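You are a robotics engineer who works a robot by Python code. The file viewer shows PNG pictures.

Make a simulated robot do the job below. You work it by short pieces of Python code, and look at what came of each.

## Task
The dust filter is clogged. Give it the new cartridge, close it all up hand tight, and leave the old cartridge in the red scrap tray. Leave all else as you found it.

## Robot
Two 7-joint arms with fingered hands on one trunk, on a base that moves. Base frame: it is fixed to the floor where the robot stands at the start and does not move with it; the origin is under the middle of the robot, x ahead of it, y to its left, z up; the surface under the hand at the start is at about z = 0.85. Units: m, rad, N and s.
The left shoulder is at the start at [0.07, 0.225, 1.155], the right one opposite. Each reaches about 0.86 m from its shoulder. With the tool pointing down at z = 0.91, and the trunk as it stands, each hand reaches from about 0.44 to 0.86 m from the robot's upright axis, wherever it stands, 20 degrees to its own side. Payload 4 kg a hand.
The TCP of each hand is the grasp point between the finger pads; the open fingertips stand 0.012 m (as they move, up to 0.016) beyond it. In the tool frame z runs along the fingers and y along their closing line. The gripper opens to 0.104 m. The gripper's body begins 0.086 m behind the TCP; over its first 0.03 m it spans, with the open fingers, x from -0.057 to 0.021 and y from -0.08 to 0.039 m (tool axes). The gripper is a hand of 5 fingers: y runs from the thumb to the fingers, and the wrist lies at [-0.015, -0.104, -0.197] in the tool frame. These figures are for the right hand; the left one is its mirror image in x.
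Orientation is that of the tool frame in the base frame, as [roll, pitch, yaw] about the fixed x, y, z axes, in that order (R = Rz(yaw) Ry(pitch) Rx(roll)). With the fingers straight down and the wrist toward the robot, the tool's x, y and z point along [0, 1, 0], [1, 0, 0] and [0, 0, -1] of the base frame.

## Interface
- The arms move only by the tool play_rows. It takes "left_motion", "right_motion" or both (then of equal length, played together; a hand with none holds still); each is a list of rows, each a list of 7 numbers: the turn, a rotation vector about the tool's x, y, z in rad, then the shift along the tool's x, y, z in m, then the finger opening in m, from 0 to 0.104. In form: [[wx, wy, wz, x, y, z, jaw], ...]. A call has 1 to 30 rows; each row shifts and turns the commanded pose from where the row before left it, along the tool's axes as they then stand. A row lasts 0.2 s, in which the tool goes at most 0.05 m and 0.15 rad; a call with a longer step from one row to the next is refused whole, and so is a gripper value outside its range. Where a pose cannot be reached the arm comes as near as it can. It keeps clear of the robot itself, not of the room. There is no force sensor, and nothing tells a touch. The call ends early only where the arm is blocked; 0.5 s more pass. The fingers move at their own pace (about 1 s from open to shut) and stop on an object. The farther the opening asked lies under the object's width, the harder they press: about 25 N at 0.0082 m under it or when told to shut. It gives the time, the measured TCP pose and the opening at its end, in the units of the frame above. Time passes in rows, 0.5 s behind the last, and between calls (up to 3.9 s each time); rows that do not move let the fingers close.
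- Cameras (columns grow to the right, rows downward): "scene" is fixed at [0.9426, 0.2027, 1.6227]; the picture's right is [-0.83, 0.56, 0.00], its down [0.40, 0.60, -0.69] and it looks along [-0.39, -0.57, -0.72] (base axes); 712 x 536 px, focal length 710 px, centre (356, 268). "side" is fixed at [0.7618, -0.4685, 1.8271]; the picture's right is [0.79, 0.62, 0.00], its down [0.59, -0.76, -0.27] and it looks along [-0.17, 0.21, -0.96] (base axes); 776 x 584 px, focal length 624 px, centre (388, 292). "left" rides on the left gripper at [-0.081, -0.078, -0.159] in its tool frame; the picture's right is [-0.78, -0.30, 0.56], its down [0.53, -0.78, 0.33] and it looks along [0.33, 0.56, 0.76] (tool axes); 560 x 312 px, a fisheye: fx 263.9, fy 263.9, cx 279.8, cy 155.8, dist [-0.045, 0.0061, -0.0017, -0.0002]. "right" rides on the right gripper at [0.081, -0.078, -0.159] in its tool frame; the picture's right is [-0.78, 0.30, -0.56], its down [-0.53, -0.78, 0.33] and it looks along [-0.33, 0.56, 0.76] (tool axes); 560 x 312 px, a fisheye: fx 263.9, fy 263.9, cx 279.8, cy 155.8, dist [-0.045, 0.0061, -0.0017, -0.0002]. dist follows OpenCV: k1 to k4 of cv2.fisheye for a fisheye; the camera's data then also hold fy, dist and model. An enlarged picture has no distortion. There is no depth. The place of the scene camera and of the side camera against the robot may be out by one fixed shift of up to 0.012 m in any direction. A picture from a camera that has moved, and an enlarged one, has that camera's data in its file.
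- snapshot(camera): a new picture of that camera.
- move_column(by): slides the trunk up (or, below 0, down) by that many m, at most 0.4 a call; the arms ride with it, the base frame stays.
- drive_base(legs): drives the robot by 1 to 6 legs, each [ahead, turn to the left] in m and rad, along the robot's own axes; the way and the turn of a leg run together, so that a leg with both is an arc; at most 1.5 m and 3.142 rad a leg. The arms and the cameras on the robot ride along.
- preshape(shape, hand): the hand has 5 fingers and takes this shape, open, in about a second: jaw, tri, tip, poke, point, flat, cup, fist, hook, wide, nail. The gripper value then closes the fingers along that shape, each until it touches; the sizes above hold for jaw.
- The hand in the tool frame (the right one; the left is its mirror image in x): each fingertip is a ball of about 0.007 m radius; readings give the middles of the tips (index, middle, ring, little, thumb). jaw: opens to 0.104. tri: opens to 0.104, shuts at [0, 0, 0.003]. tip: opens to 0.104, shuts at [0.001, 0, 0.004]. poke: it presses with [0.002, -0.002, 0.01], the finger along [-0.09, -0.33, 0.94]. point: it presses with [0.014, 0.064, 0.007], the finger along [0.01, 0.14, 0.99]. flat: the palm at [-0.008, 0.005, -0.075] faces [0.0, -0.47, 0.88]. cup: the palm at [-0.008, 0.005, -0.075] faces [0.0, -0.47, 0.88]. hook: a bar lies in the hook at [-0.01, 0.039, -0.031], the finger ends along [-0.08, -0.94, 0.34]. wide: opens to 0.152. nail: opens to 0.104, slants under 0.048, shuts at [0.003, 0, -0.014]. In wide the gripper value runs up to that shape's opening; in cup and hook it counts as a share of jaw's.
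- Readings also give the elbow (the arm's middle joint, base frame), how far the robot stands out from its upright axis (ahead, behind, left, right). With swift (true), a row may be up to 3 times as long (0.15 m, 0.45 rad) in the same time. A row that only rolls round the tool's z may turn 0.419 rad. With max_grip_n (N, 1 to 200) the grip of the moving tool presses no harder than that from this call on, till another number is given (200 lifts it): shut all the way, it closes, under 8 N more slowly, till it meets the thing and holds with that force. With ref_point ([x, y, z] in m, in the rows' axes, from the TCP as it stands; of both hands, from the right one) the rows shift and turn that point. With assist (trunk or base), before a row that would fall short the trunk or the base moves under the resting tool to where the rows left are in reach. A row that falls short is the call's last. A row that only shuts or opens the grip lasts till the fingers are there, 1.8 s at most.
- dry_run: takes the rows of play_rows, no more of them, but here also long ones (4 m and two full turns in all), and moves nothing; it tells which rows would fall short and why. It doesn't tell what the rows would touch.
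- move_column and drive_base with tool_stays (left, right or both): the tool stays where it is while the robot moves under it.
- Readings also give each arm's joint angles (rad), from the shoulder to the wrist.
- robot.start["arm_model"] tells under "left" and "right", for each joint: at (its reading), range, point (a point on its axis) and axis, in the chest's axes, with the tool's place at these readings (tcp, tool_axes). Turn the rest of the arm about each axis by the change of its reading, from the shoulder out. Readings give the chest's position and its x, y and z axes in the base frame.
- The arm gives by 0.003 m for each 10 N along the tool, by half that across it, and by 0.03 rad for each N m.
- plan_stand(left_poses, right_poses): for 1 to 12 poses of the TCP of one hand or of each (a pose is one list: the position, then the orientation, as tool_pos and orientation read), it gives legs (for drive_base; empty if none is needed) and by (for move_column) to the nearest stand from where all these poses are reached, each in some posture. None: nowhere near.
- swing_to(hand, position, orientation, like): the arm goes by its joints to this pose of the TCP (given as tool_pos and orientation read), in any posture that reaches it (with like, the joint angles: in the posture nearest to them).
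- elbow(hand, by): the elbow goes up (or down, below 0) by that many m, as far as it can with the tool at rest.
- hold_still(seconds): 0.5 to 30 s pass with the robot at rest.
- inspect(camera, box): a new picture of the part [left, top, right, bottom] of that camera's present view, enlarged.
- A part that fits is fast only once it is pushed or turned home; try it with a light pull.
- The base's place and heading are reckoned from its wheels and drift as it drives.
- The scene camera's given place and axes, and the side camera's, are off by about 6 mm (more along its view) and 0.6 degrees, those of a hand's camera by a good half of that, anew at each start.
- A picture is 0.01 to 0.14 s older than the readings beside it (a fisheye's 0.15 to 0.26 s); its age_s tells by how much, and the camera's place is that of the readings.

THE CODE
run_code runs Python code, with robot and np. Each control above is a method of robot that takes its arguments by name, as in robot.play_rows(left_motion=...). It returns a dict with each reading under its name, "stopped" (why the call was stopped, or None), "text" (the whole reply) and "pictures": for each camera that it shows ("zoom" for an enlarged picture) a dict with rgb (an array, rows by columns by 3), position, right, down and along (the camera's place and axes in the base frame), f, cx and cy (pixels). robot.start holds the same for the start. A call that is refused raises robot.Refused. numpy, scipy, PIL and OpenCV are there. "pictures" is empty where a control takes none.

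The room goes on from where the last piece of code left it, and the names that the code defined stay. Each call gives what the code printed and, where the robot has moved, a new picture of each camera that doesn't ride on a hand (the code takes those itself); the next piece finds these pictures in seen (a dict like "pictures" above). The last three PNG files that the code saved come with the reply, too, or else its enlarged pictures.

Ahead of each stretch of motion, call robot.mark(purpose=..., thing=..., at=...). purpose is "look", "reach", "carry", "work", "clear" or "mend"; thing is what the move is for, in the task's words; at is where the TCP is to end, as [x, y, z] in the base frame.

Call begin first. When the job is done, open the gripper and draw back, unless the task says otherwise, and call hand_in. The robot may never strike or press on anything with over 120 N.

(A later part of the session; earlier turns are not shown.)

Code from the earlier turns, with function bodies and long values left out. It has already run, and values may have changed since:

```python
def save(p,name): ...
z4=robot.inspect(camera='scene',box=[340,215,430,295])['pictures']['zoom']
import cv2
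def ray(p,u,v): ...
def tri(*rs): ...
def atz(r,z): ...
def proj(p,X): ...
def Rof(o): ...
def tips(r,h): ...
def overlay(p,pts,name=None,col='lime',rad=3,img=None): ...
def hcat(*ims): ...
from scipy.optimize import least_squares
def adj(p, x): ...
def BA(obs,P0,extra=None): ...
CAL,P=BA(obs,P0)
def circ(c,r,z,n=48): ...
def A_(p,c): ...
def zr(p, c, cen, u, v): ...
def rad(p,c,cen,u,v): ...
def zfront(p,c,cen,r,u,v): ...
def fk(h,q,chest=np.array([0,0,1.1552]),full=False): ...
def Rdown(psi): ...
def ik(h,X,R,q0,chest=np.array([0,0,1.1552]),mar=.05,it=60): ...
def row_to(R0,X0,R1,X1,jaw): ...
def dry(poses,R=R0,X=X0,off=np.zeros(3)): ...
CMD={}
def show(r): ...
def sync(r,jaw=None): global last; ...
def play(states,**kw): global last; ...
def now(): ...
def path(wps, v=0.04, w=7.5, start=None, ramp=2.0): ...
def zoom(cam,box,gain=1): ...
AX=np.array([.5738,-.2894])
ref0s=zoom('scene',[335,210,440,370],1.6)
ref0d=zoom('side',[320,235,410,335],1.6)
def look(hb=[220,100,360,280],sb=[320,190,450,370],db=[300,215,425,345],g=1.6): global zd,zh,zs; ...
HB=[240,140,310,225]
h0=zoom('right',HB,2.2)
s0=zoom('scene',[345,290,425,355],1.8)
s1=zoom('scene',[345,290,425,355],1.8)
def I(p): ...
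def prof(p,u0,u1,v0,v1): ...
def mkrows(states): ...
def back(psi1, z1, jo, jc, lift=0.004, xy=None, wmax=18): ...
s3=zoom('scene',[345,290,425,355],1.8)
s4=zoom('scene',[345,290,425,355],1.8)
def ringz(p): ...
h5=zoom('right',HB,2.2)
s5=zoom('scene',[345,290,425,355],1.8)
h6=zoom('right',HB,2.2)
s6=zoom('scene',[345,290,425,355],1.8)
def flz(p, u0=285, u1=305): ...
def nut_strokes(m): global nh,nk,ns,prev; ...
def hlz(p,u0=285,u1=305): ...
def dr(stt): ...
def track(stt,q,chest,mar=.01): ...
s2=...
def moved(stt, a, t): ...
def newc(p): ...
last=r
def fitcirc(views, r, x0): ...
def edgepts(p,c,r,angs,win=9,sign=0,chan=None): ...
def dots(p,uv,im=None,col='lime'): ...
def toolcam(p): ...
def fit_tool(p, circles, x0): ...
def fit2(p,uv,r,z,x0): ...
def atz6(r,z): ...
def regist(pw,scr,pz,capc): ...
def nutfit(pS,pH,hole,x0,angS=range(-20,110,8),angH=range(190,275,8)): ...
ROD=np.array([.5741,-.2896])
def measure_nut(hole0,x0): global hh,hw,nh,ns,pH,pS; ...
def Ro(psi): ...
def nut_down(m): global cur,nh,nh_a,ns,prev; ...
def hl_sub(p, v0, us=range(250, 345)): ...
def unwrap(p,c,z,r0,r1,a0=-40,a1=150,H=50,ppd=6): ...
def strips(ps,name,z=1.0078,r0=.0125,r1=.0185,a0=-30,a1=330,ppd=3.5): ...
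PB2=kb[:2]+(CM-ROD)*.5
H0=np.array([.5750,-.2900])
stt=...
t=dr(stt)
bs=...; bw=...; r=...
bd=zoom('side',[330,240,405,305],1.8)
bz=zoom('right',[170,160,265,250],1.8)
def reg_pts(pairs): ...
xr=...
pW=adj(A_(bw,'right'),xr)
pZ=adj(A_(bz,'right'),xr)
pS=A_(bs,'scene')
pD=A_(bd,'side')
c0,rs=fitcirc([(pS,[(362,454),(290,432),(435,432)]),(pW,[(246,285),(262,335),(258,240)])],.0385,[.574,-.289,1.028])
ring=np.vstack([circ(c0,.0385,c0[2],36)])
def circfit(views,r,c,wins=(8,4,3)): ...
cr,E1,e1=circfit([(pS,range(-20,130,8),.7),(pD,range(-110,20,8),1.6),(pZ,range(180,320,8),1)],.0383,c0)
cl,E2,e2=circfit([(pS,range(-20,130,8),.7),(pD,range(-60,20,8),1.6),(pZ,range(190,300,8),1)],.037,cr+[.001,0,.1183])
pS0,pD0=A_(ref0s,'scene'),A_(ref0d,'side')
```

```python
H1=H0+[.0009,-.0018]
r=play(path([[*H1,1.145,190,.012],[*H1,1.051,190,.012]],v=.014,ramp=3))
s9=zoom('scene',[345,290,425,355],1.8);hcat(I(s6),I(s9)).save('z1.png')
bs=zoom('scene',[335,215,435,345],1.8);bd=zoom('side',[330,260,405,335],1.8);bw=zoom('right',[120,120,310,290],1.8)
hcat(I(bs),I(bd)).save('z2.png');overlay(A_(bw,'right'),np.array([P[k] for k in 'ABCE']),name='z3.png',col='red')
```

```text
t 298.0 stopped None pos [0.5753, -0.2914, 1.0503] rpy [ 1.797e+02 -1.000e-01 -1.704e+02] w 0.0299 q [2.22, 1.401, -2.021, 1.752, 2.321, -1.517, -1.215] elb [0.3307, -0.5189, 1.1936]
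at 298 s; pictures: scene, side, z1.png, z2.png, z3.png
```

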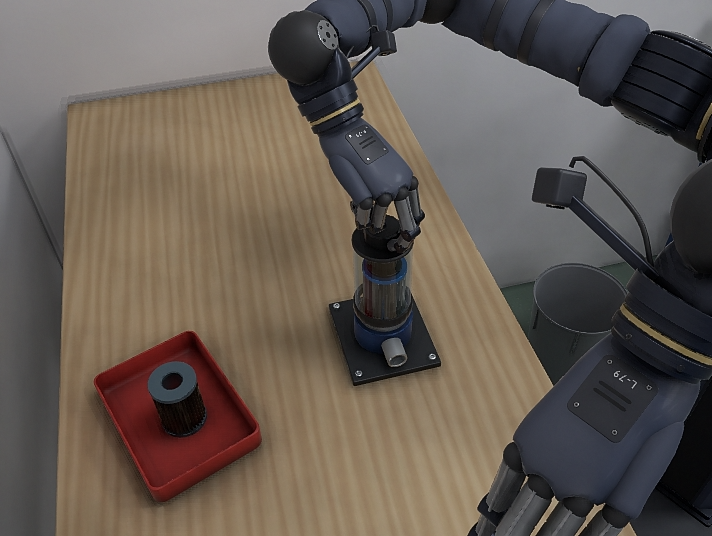

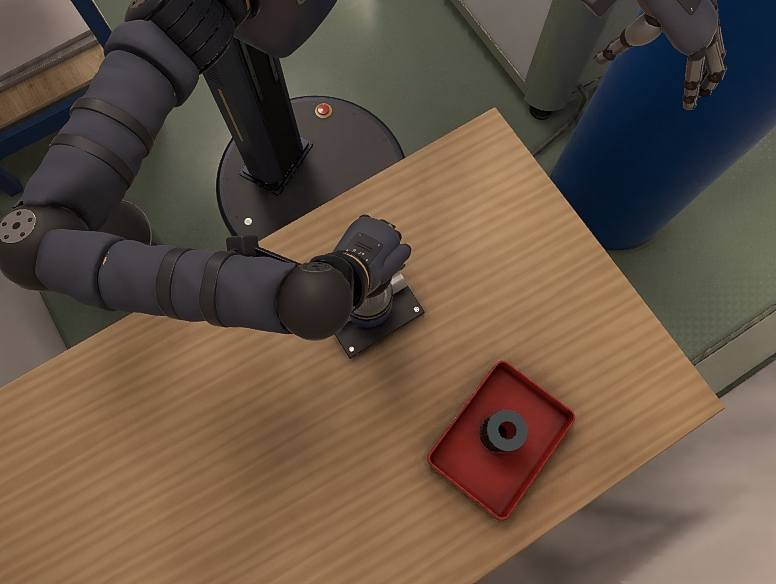

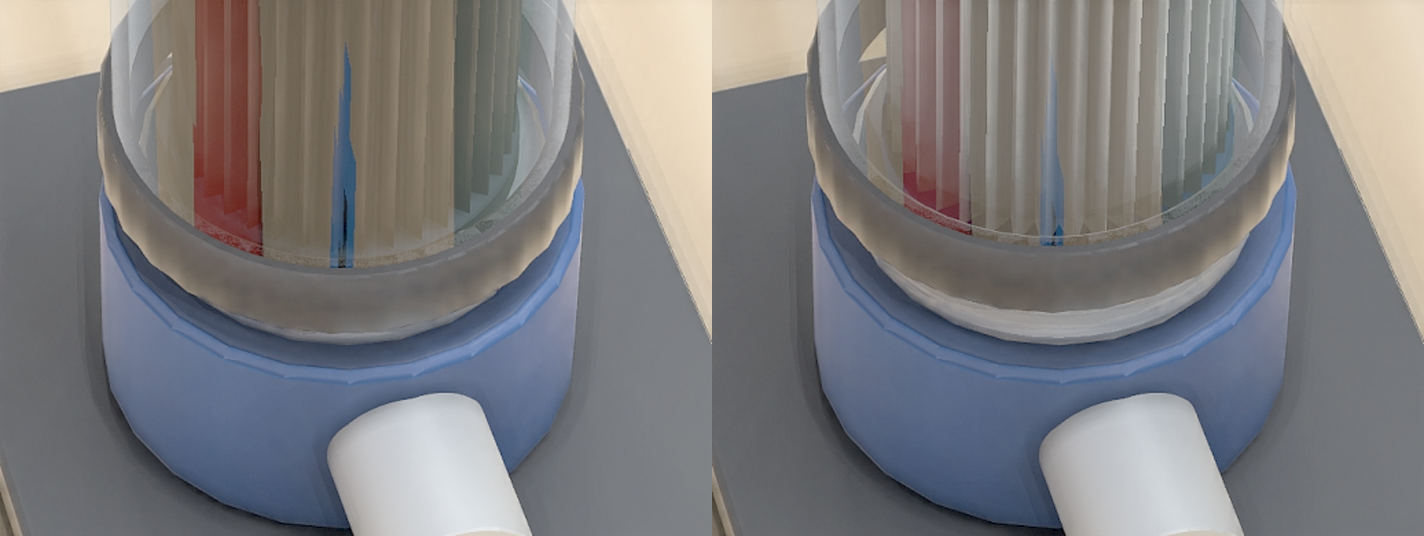

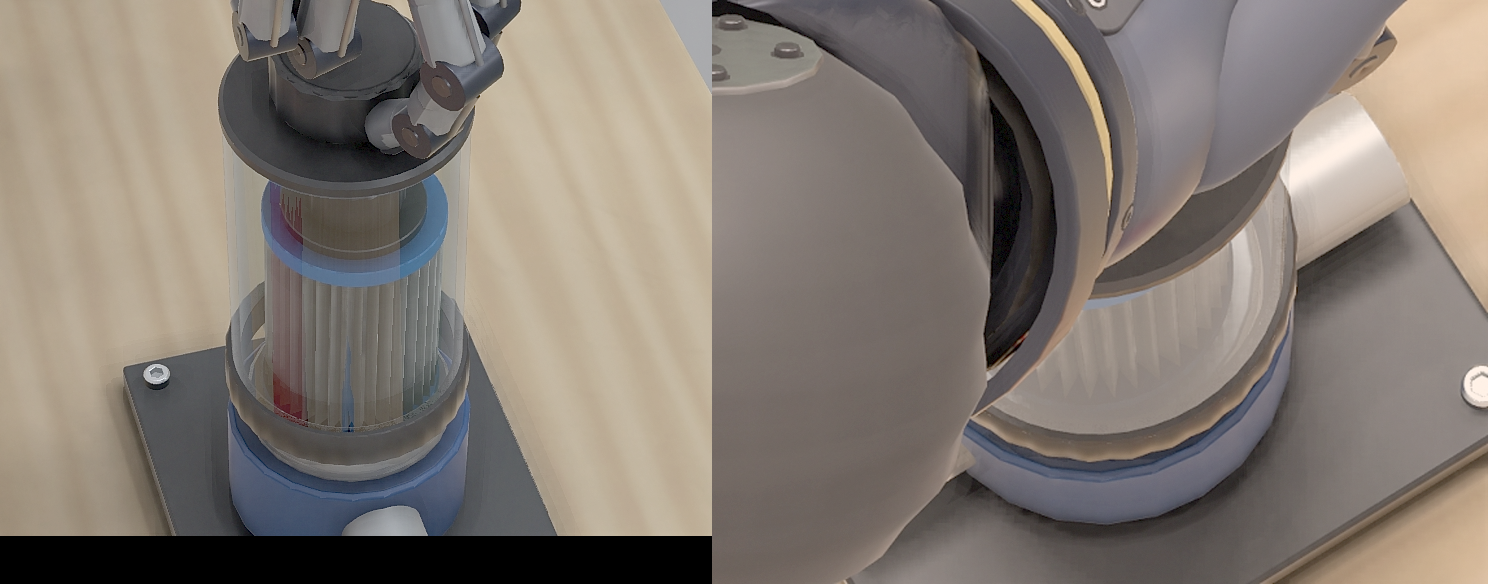

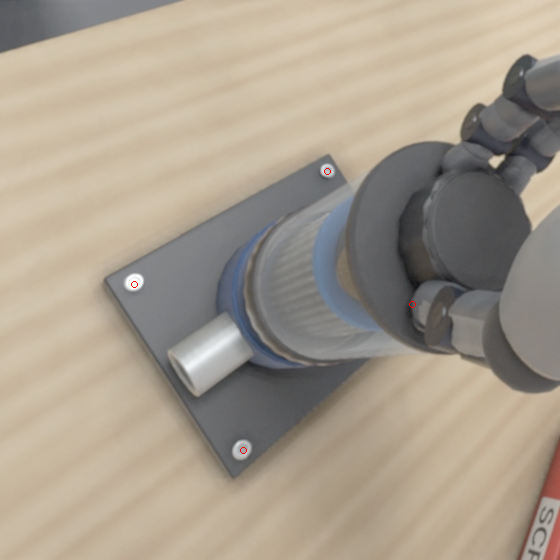

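```python
H2=H1+[-.0008,.0005];H3=H2+[-.0009,.0006]
r=play([[*H2,1.0495,190,.012],[*H2,1.047,190,.012],[*H2,1.045,190,.012],[*(H2+H3)/2,1.043,190,.012],[*H3,1.0415,190,.012]]);print(r['right_fingertips'])
s9=zoom('scene',[345,290,425,355],1.8);hcat(I(s5),I(s9)).save('z1.png')
def lidfit(z0):
    p=zoom('scene',[340,215,430,295],1.8);q=A_(p,'scene')
    c,E,e=circfit([(q,range(-25,135,4),1)],.037,[*ROD,z0]);
    e=E[0][1];f=lambda x:np.array([np.hypot(*(atz6(ray(q,u,v),x[0])[:2]-(np.array([.5739,-.2899])+x[1]*np.array([-.83,.557]))))-.037 for u,v in e])/.0002
    s=least_squares(f,[z0,0],x_scale=.001,loss='soft_l1');return p,s.x.round(5)
lp,x=lidfit(1.023);print(x)
bh3=zoom('right',HB,2.2);hcat(I(h5),I(bh3)).save('z2.png')
def collar(p):
    a=np.asarray(p['rgb']).astype(float);g=a[200:330,338:352,2].mean(1)-a[200:330,338:352,0].mean(1);i=np.where(g>12)[0];return 200+i.max() if len(i) else None
print([collar(p) for p in (s0,s2,s4,s5,s6,s9)])
```

```text
t 299.4 stopped None pos [0.5715, -0.291, 1.0418] rpy [ 179.7    0.2 -170.2] w 0.0299 q [2.203, 1.414, -2.025, 1.772, 2.309, -1.497, -1.222] elb [0.3243, -0.5202, 1.1875]
[[0.0101, 0.0219, 0.0041], [-0.01, 0.0227, 0.0038], [-0.0241, -0.0049, -0.0664], [-0.0372, -0.006, -0.0699], [0.0012, -0.026, 0.0032]]
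[ 1.02237e+00 -2.50000e-04]
Traceback (most recent call last):
  File "code65", line 13, in <module>
    print([collar(p) for p in (s0,s2,s4,s5,s6,s9)])
           ~~~~~~^^^
  File "code65", line 12, in collar
    a=np.asarray(p['rgb']).astype(float);g=a[200:330,338:352,2].mean(1)-a[200:330,338:352,0].mean(1);i=np.where(g>12)[0];return 200+i.max() if len(i) else None
                 ~^^^^^^^
TypeError: list indices must be integers or slices, not str
at 299 s; pictures: scene, side, z1.png, z2.png
```

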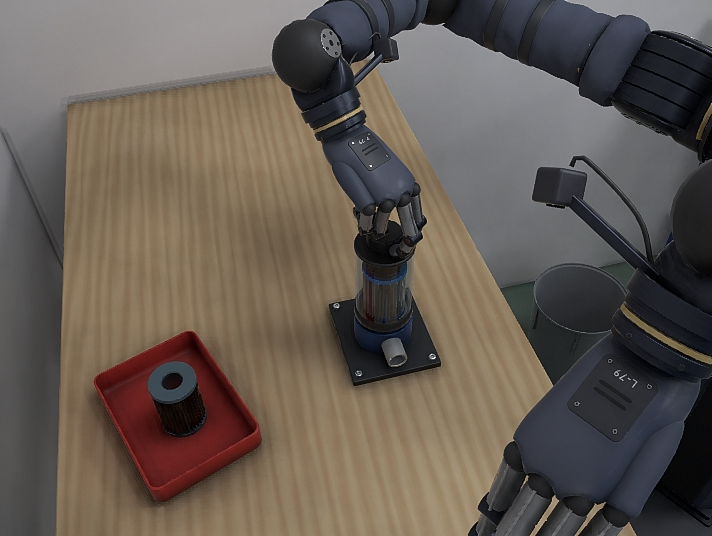

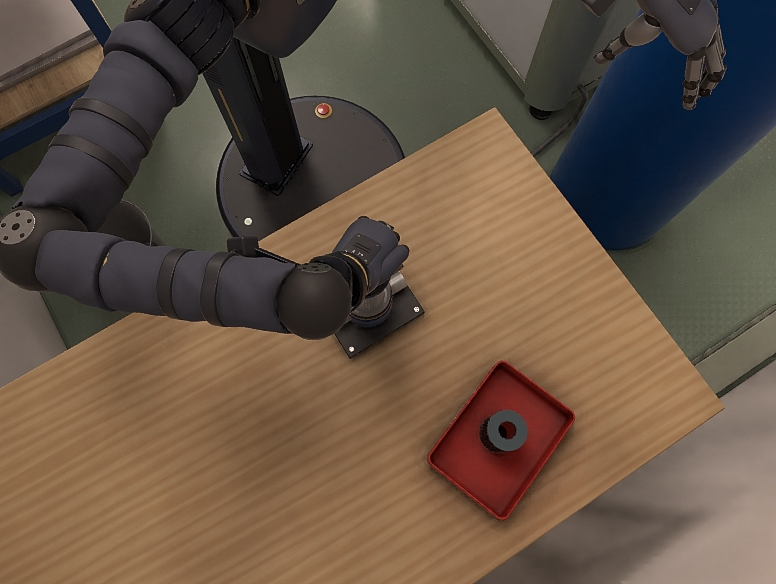

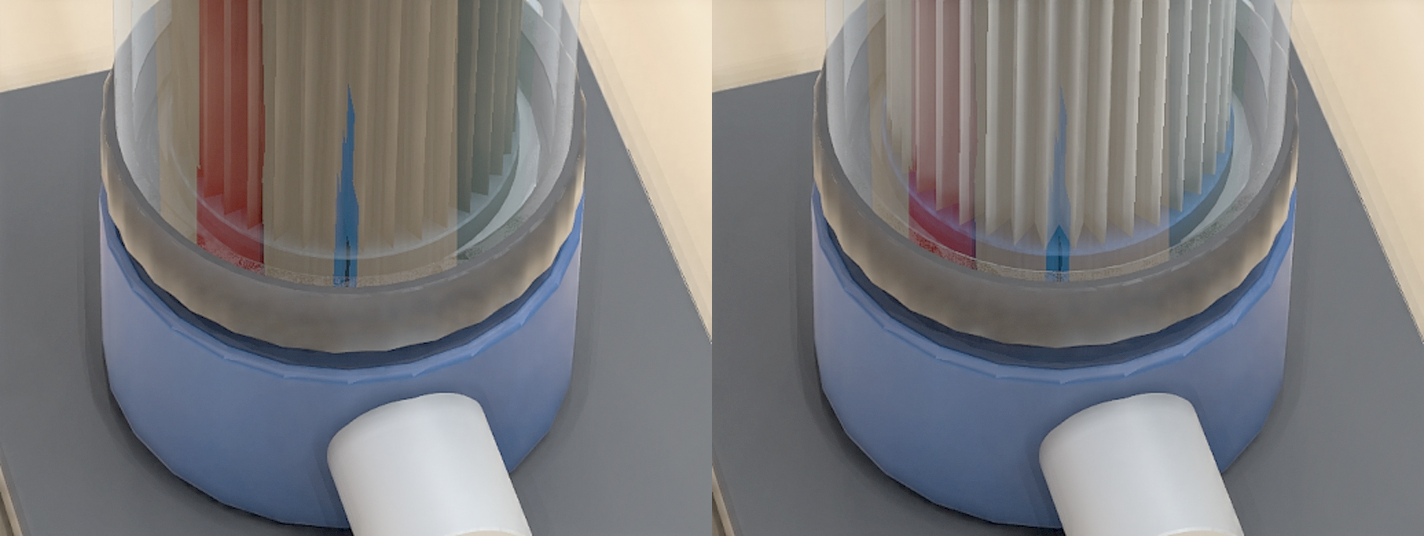

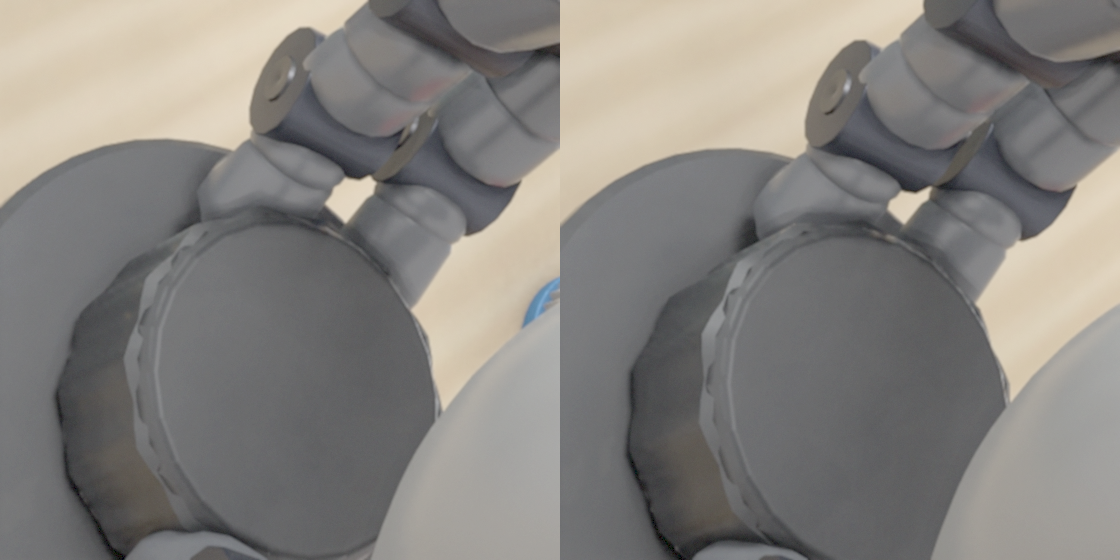

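```python
def collar(p):
    a=np.asarray(p['rgb']).astype(float);g=a[200:330,338:352,2].mean(1)-a[200:330,338:352,0].mean(1);i=np.where(g>12)[0];return int(200+i.max()) if len(i) else None
print([collar(p) for p in (s0,s3,s4,s5,s6,s9)])
robot.mark(purpose='work',thing='screw the dust filter bowl down',at=[*H3,1.036])
stt=path([[*H3,1.0392,0,.012]],w=7.8,ramp=3)
t=dr(stt);print(t)
if t=='ok':
    r=play(stt);print(r['right_fingertips'])
    s10=zoom('scene',[345,290,425,355],1.8);hcat(I(s9),I(s10)).save('z1.png');print(collar(s10))
    bh3=zoom('right',HB,2.2);hcat(I(h0),I(bh3)).save('z2.png')
```

```text
[306, 299, 293, 286, 267, 281]
ok
t 305.3 stopped None pos [0.5728, -0.2913, 1.0402] rpy [179.8  -0.4  -0.5] w 0.0294 q [2.293, 1.007, -2.154, 2.11, 1.611, -2.018, 2.649] elb [0.4021, -0.4541, 1.2731]
[[0.0092, 0.0227, 0.0034], [-0.0074, 0.0242, 0.0035], [-0.0241, -0.0049, -0.0664], [-0.0372, -0.006, -0.0699], [-0.0001, -0.0252, 0.0021]]
287
at 305 s; pictures: scene, side, z1.png, z2.png
```

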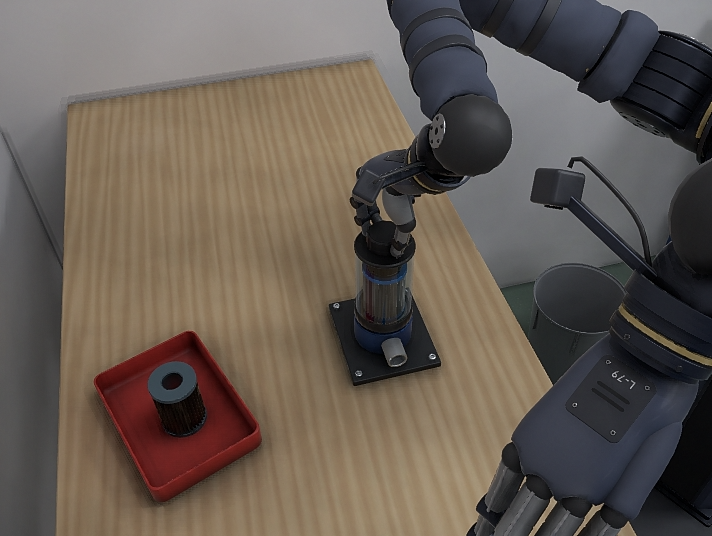

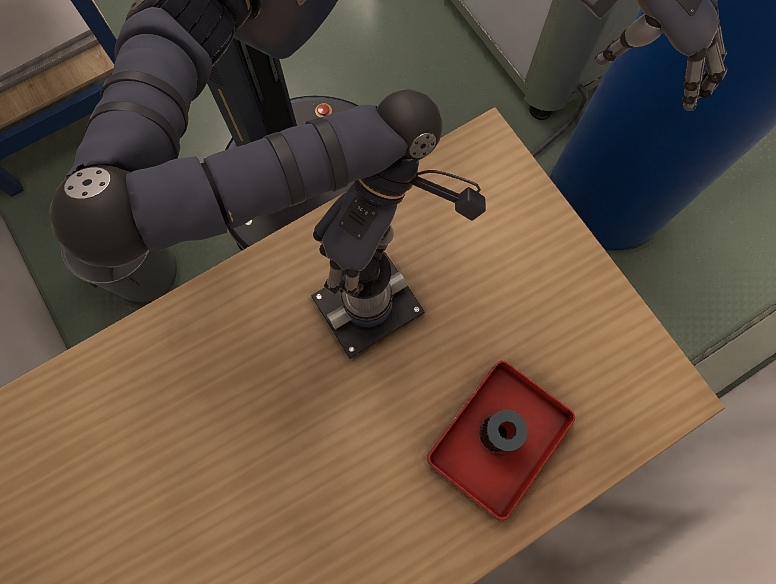

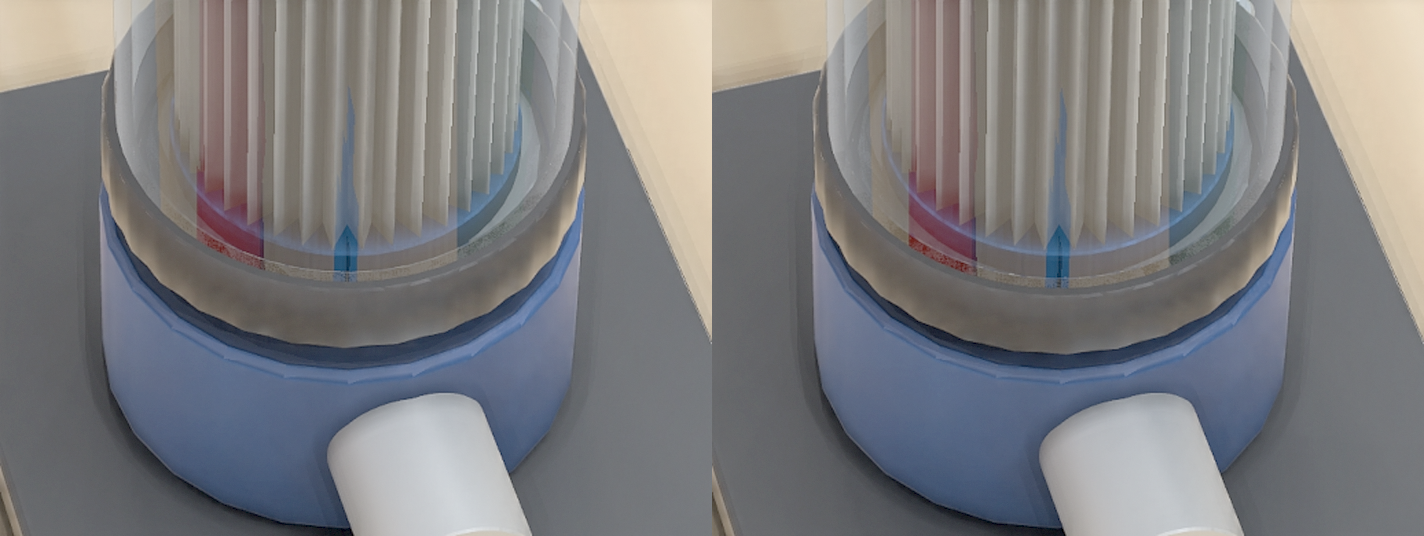

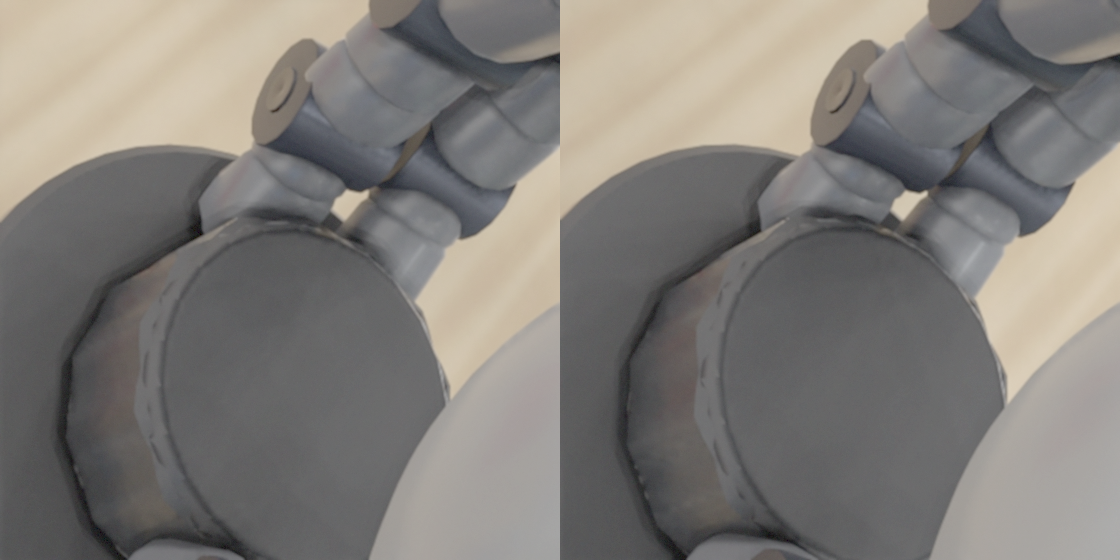

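```python
cur=287
for i in range(2):
    zt=1.0362+(306-cur)*.00024
    CMD['X'][2]=.5*CMD['X'][2]+.5*last['right_tool_pos'][2]
    r=play(back(200,zt,.062,.012,xy=H3));ha=zoom('right',HB,2.2)
    r=play(path([[*H3,zt-.0018,0,.012]],w=8.4))
    s10=zoom('scene',[345,290,425,355],1.8);b=collar(s10);print(cur,b);d=b-cur;cur=b
    if r['stopped'] or not 5<=d<=9: break
bh3=zoom('right',HB,2.2);hcat(I(ha),I(bh3)).save('z2.png');hcat(I(s0),I(s10)).save('z1.png')
```

```text
t 310.9 stopped None pos [0.572, -0.2915, 1.0393] rpy [ 179.6   -0.3 -160.3] w 0.0308 q [2.136, 1.361, -2.0, 1.721, 2.346, -1.569, -1.386] elb [0.3427, -0.5115, 1.2017]
t 316.6 stopped None pos [0.5726, -0.2926, 1.0384] rpy [-180.    -0.5   -0.4] w 0.0294 q [2.257, 1.023, -2.136, 2.119, 1.59, -2.014, 2.66] elb [0.4084, -0.4573, 1.2718]
287 295
t 322.1 stopped None pos [0.5717, -0.2909, 1.0385] rpy [ 179.6    0.  -160.4] w 0.031 q [2.222, 1.354, -2.108, 1.726, 2.36, -1.543, -1.405] elb [0.3368, -0.5145, 1.2067]
t 327.7 stopped None pos [0.5728, -0.2923, 1.0366] rpy [179.9  -0.3  -0.3] w 0.0302 q [2.238, 1.026, -2.115, 2.121, 1.585, -2.023, 2.66] elb [0.4077, -0.4593, 1.2681]
295 301
at 328 s; pictures: scene, side, z2.png, z1.png
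```

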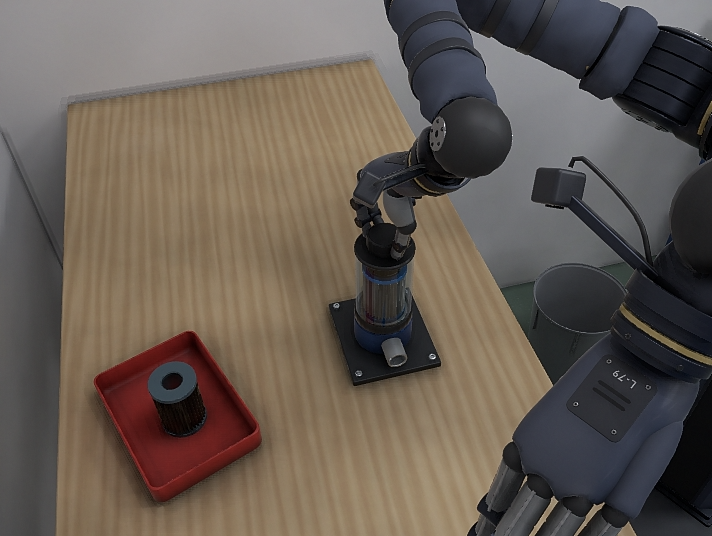

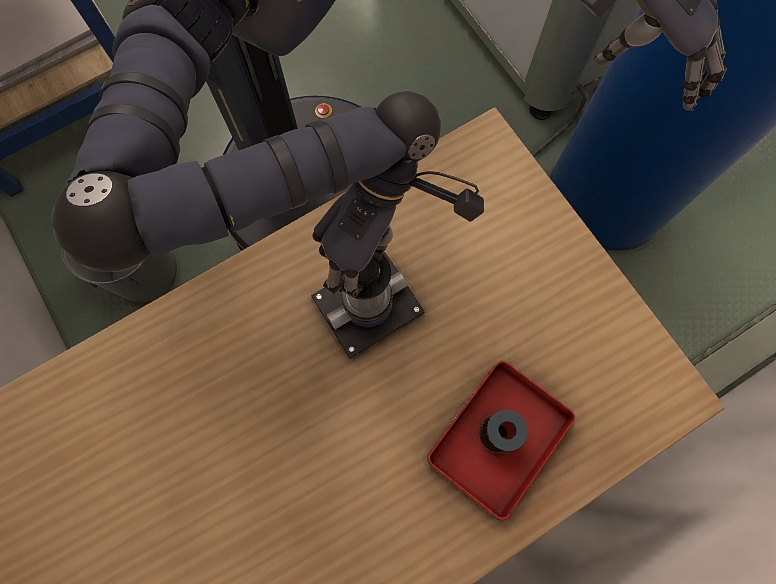

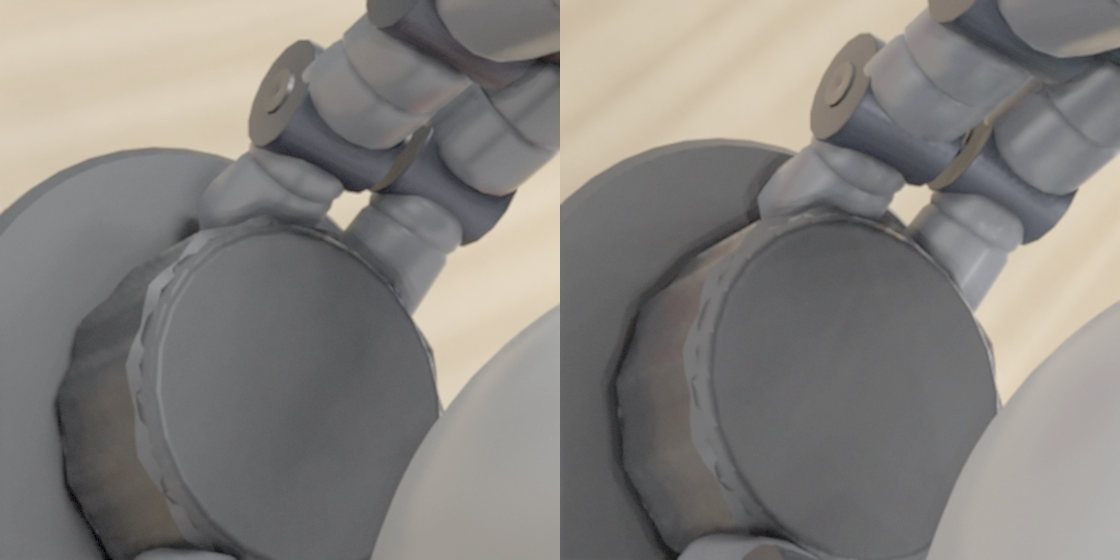

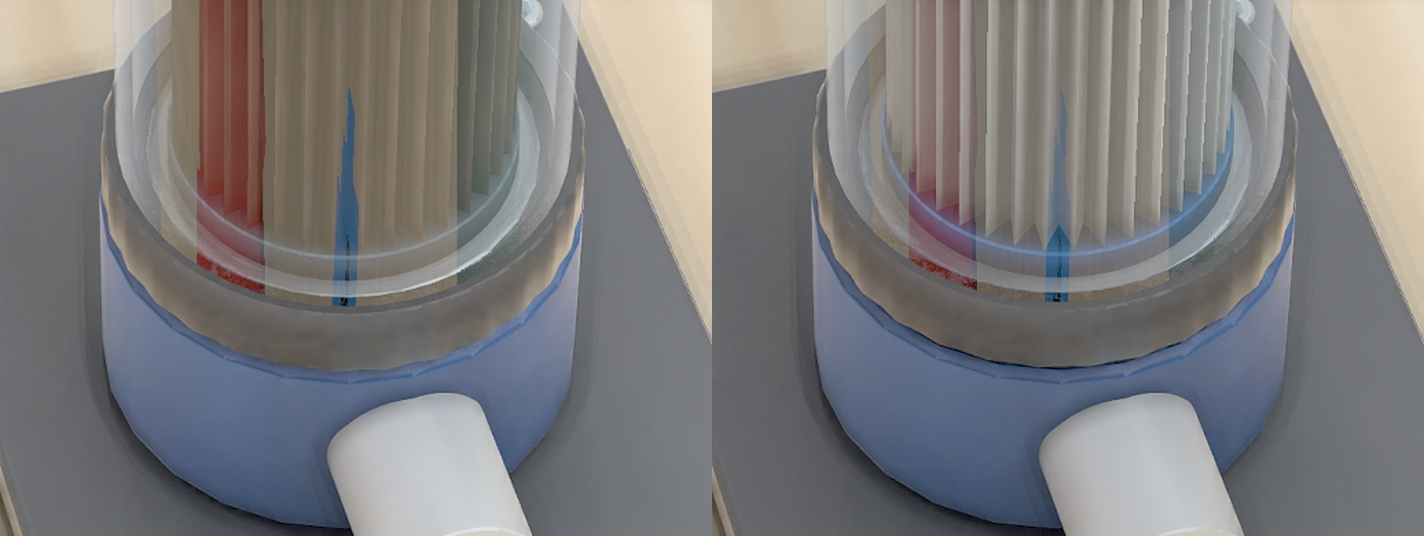

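```python
LB=[340,215,430,295];LC=np.array([.5739,-.2899])
def lidprof(p,g=1.0,an=range(0,60)):
    a=np.asarray(p['rgb']).astype('float32').mean(2)
    a=255*(a/255)**(1/g);a=cv2.GaussianBlur(a,(0,0),.8);zz=np.arange(1.014,1.028,.00002);t=np.radians(list(an))
    X=np.stack([np.tile(LC[0]+.037*np.cos(t),(len(zz),1)),np.tile(LC[1]+.037*np.sin(t),(len(zz),1)),np.repeat(zz[:,None],len(t),1)],-1).reshape(-1,3)
    uv=proj(A_(p,'scene'),X).reshape(len(zz),len(t),2).astype('float32')
    return zz,cv2.remap(a,uv[...,0],uv[...,1],cv2.INTER_CUBIC).mean(1)
def lidshift(p,an=range(0,60)):
    zz,g0=lidprof(z4,1.8,an);_,g1=lidprof(p,1.0,an);d0,d1=np.gradient(g0),np.gradient(g1)
    m=(zz>1.0158)&(zz<1.0245);best=max(range(-60,140),key=lambda k:np.corrcoef(d0[m],np.roll(d1,-k)[m])[0,1])
    return round(best*.02,2),round(best*.02/3*360),round(float(np.corrcoef(d0[m],np.roll(d1,-best)[m])[0,1]),2)
lp=zoom('scene',LB,1.8);print(lidshift(lp),lidshift(lp,range(20,90)),lidshift(lp,range(-15,25)))
z4g=dict(z4);z4g['rgb']=np.clip(255*(np.asarray(z4['rgb'])/255.)**(1/1.8),0,255).astype('uint8');hcat(I(z4g),I(lp)).save('z1.png')
```

```text
(0.98, 118, 0.83) (1.0, 120, 0.87) (0.96, 115, 0.97)
at 328 s; pictures: z1.png
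```

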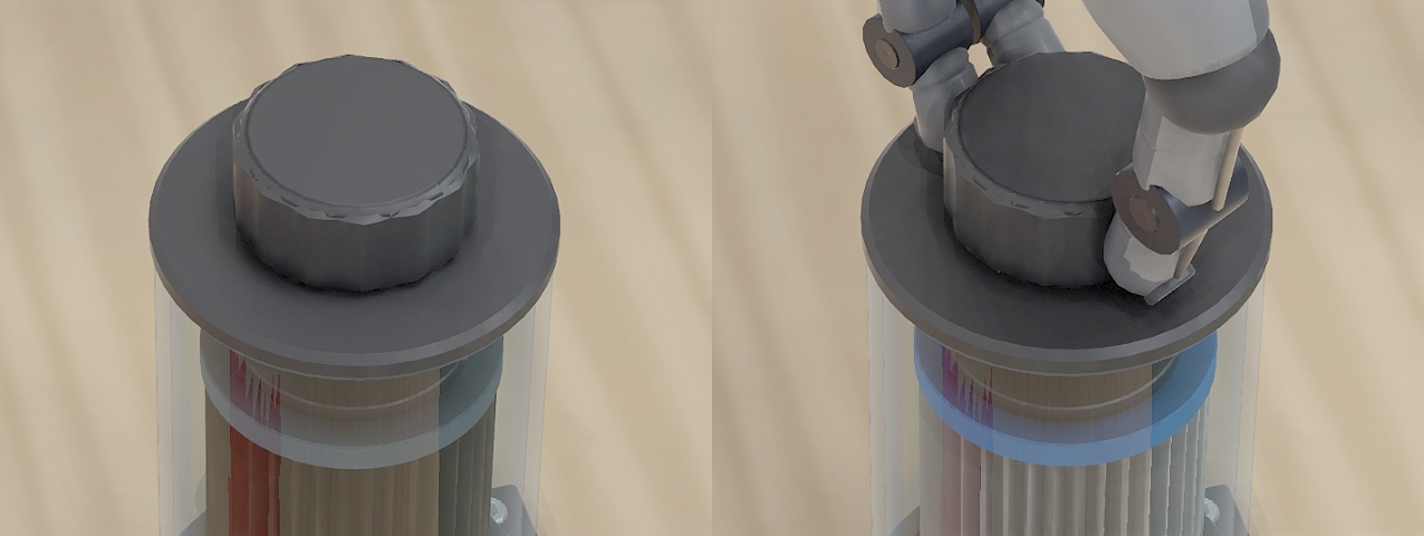

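```python
CMD['X'][2]=.5*CMD['X'][2]+.5*last['right_tool_pos'][2]
r=play(back(190,1.0372,.062,.012,xy=H3))
r=play(path([[*H3,1.0358,52,.012]],w=8,ramp=4));print(r['right_fingertips'])
lp=zoom('scene',LB,1.8);print(lidshift(lp,range(20,90)),lidshift(lp,range(40,100)));lp_a=lp;ha=zoom('right',HB,2.2)
strips([z4g,lp],'z1.png',z=1.040,r0=.018,r1=.026);hcat(I(z4g),I(lp)).save('z2.png')
```

```text
t 333.2 stopped None pos [0.572, -0.2905, 1.0356] rpy [ 179.6    0.  -170.5] w 0.0324 q [2.286, 1.417, -2.15, 1.782, 2.314, -1.461, -1.246] elb [0.3227, -0.5214, 1.1962]
t 337.8 stopped None pos [0.5745, -0.2894, 1.0345] rpy [179.8  -0.4  52.2] w 0.0309 q [2.227, 1.361, -2.007, 2.391, 1.169, -1.751, 1.744] elb [0.3386, -0.5128, 1.2116]
[[0.0101, 0.0225, 0.0029], [-0.0077, 0.0249, 0.0033], [-0.0258, -0.0035, -0.0653], [-0.0371, -0.0044, -0.0706], [-0.0029, -0.0245, 0.0029]]
(0.02, 2, 0.93) (0.04, 5, 0.96)
at 338 s; pictures: scene, side, z1.png, z2.png
```

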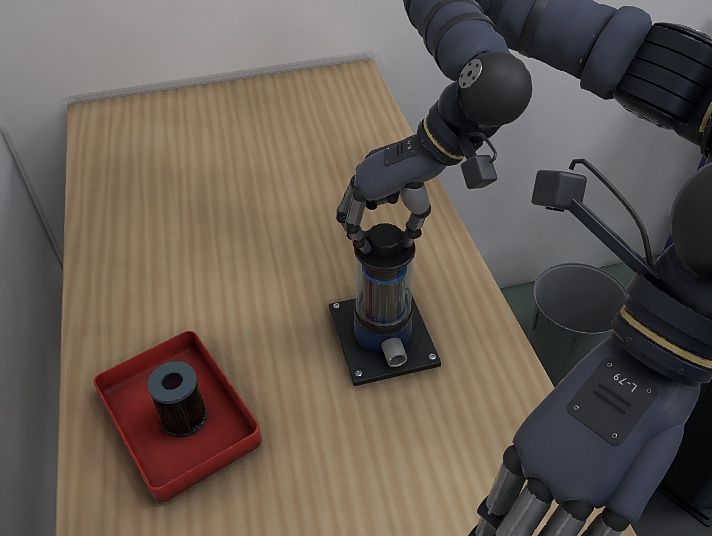

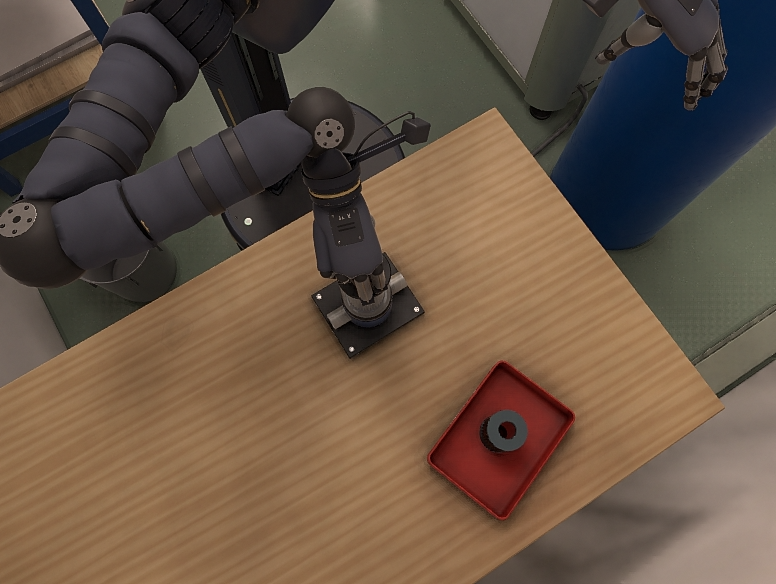

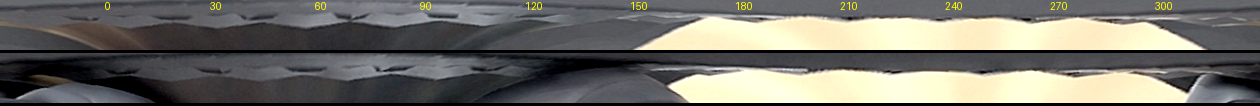

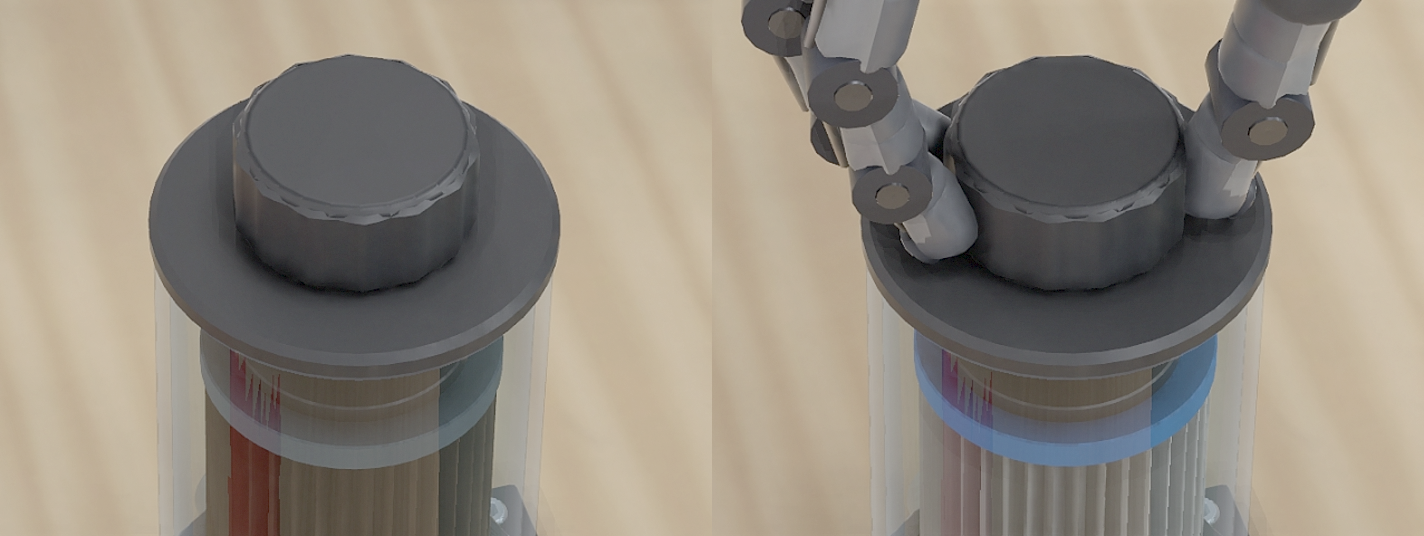

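```python
r=play([[*H3,1.0358,a,.012] for a in (49,45,40,36,33,32)]);print(r['right_fingertips'])
lp=zoom('scene',LB,1.8);print(lidshift(lp,range(20,90)),lidshift(lp,range(40,100)));lp_b=lp;hb=zoom('right',HB,2.2)
strips([z4g,lp_a,lp_b],'z1.png',z=1.040,r0=.018,r1=.026);hcat(I(ha),I(hb)).save('z2.png')
s10=zoom('scene',[345,290,425,355],1.8);print(collar(s10));hcat(I(s0),I(s10)).save('z3.png')
```

```text
t 339.4 stopped None pos [0.5757, -0.2882, 1.034] rpy [179.6  -0.5  33.5] w 0.0289 q [2.169, 1.216, -1.988, 2.321, 1.264, -1.908, 2.108] elb [0.3724, -0.4928, 1.2349]
[[0.0099, 0.0209, 0.0042], [-0.0078, 0.0264, 0.0045], [-0.0258, -0.0035, -0.0653], [-0.0371, -0.0044, -0.0706], [-0.0091, -0.0239, 0.0018]]
(0.0, 0, 0.89) (0.02, 2, 0.93)
305
at 339 s; pictures: scene, side, z1.png, z2.png, z3.png
```

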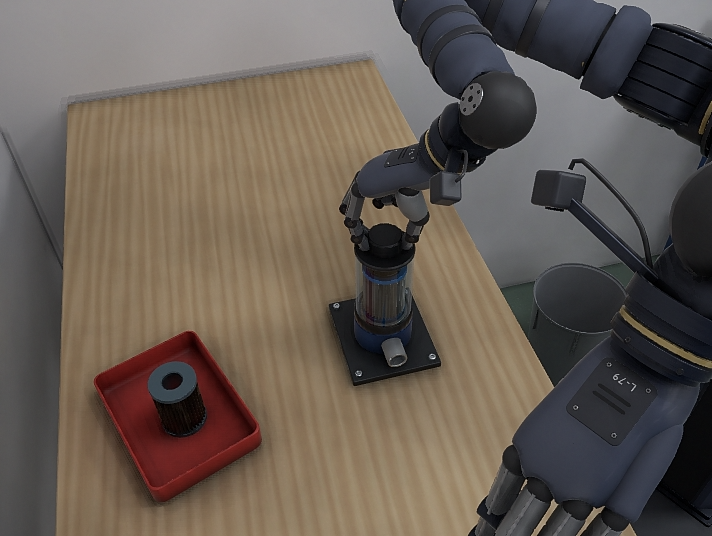

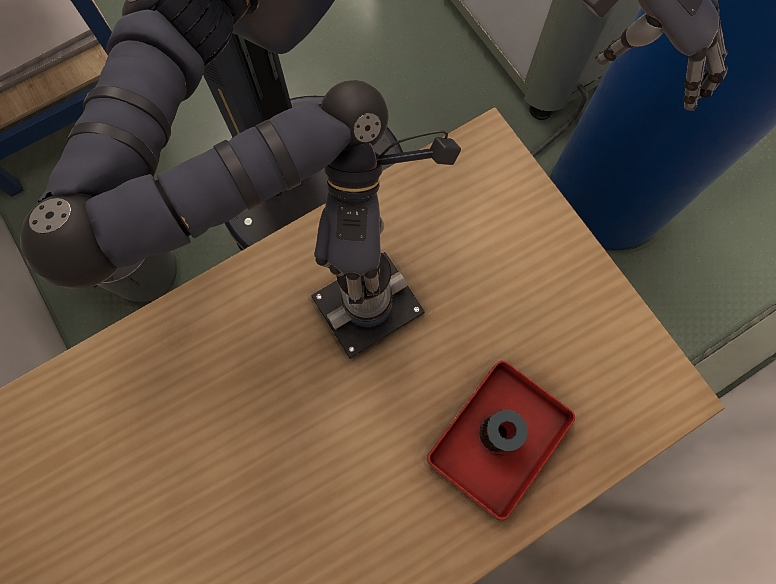

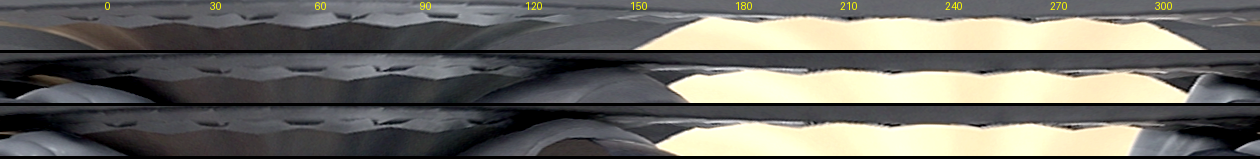

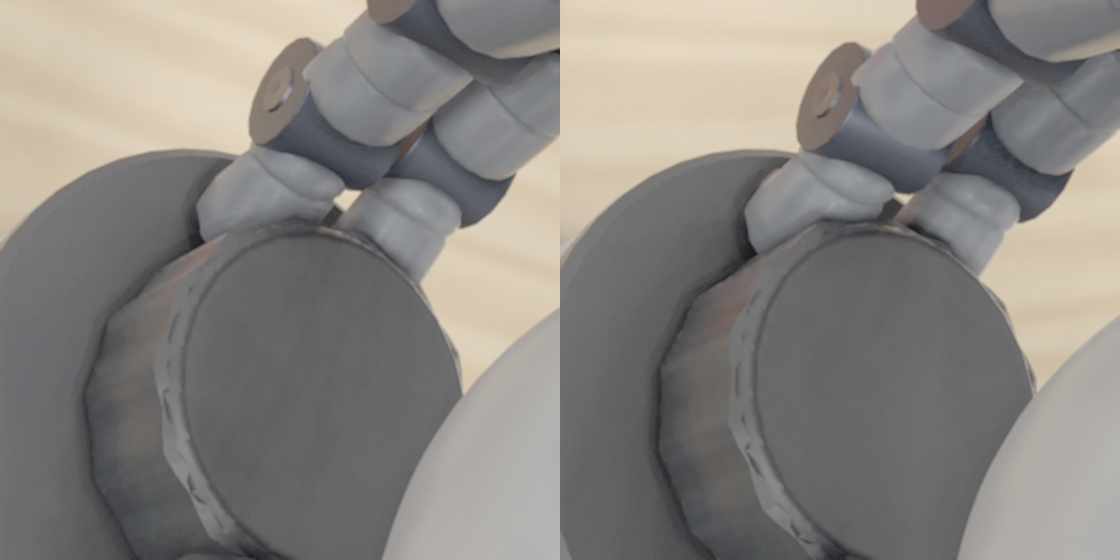

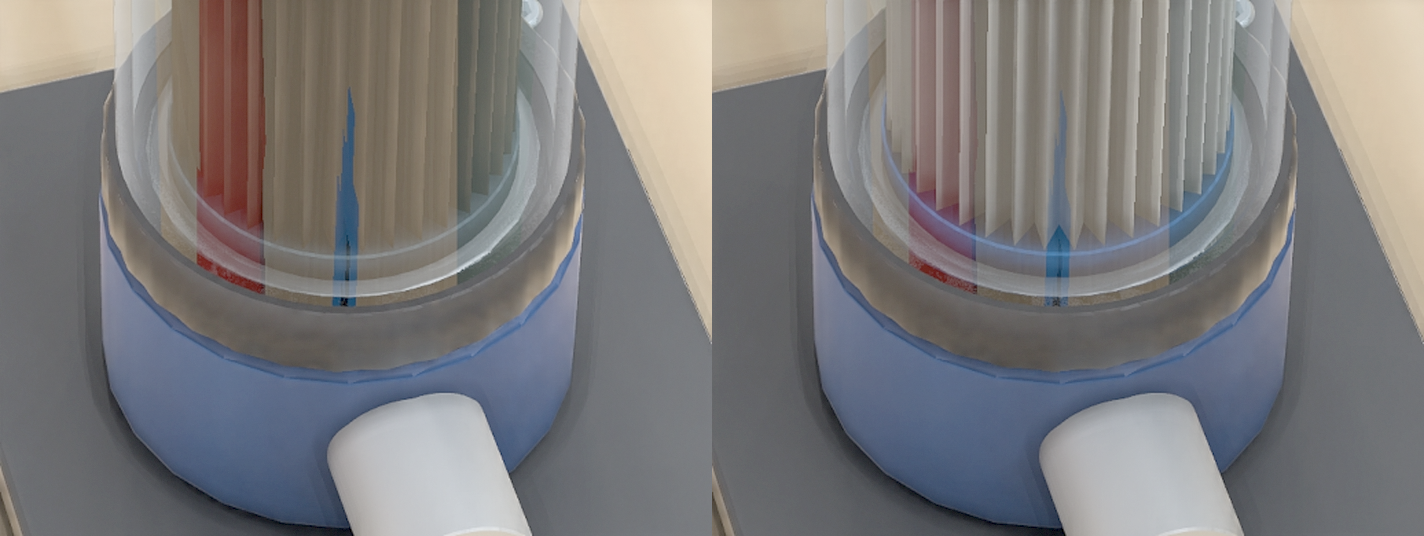

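```python
def ringprof(p,an):
    a=cv2.GaussianBlur(np.asarray(p['rgb']).astype('float32').mean(2),(0,0),.8);zz=np.arange(.905,.924,.00002);t=np.radians(list(an))
    X=np.stack([np.tile(LC[0]+.0372*np.cos(t),(len(zz),1)),np.tile(LC[1]+.0372*np.sin(t),(len(zz),1)),np.repeat(zz[:,None],len(t),1)],-1).reshape(-1,3)
    uv=proj(A_(p,'scene'),X).reshape(len(zz),len(t),2).astype('float32')
    return zz,cv2.remap(a,uv[...,0],uv[...,1],cv2.INTER_CUBIC).mean(1)
def ringshift(p,an,ref=None):
    zz,g0=ringprof(ref or s0,an);_,g1=ringprof(p,an);d0,d1=np.gradient(g0),np.gradient(g1)
    m=(zz>.9105)&(zz<.9158);best=max(range(-60,120),key=lambda k:np.corrcoef(d0[m],np.roll(d1,-k)[m])[0,1])
    return round(best*.02,2),round(float(np.corrcoef(d0[m],np.roll(d1,-best)[m])[0,1]),2)
for an in (range(0,50),range(30,80),range(60,110)): print('loaded',ringshift(s10,an),'after 50 deg',ringshift(s1,an),'after 190',ringshift(s3,an))
robot.mark(purpose='clear',thing='dust filter bowl',at=[*H3,1.075])
r=play([[*H3,1.0358,32,.066],[*H3,1.046,34,.068],[*H3,1.062,38,.072],[*H3,1.075,42,.078]])
lp=zoom('scene',LB,1.8);s11=zoom('scene',[345,290,425,355],1.8)
print([lidshift(lp,a) for a in (range(-15,25),range(20,90),range(40,100),range(90,130))],[ringshift(s11,a) for a in (range(0,50),range(30,80),range(60,110))])
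strips([z4g,lp_a,lp_b,lp],'z1.png',z=1.040,r0=.018,r1=.026);hcat(I(z4g),I(lp)).save('z2.png');hcat(I(s0),I(s11)).save('z3.png')
```

```text
loaded (-0.1, 0.94) after 50 deg (0.46, 0.98) after 190 (1.58, 0.96)
loaded (-0.02, 0.99) after 50 deg (0.48, 1.0) after 190 (1.6, 0.96)
loaded (0.02, 0.98) after 50 deg (0.48, 0.99) after 190 (1.58, 0.94)
t 341.7 stopped None pos [0.572, -0.2898, 1.0734] rpy [-1.797e+02  1.000e-01  4.180e+01] w 0.0777 q [2.25, 1.264, -1.908, 2.314, 1.318, -1.918, 1.883] elb [0.3581, -0.5037, 1.2347]
[(-0.14, -17, 0.98), (-0.04, -5, 0.94), (-0.04, -5, 0.96), (0.06, 7, 0.99)] [(-0.1, 0.88), (-0.06, 0.97), (0.0, 0.94)]
at 342 s; pictures: scene, side, z1.png, z2.png, z3.png
```

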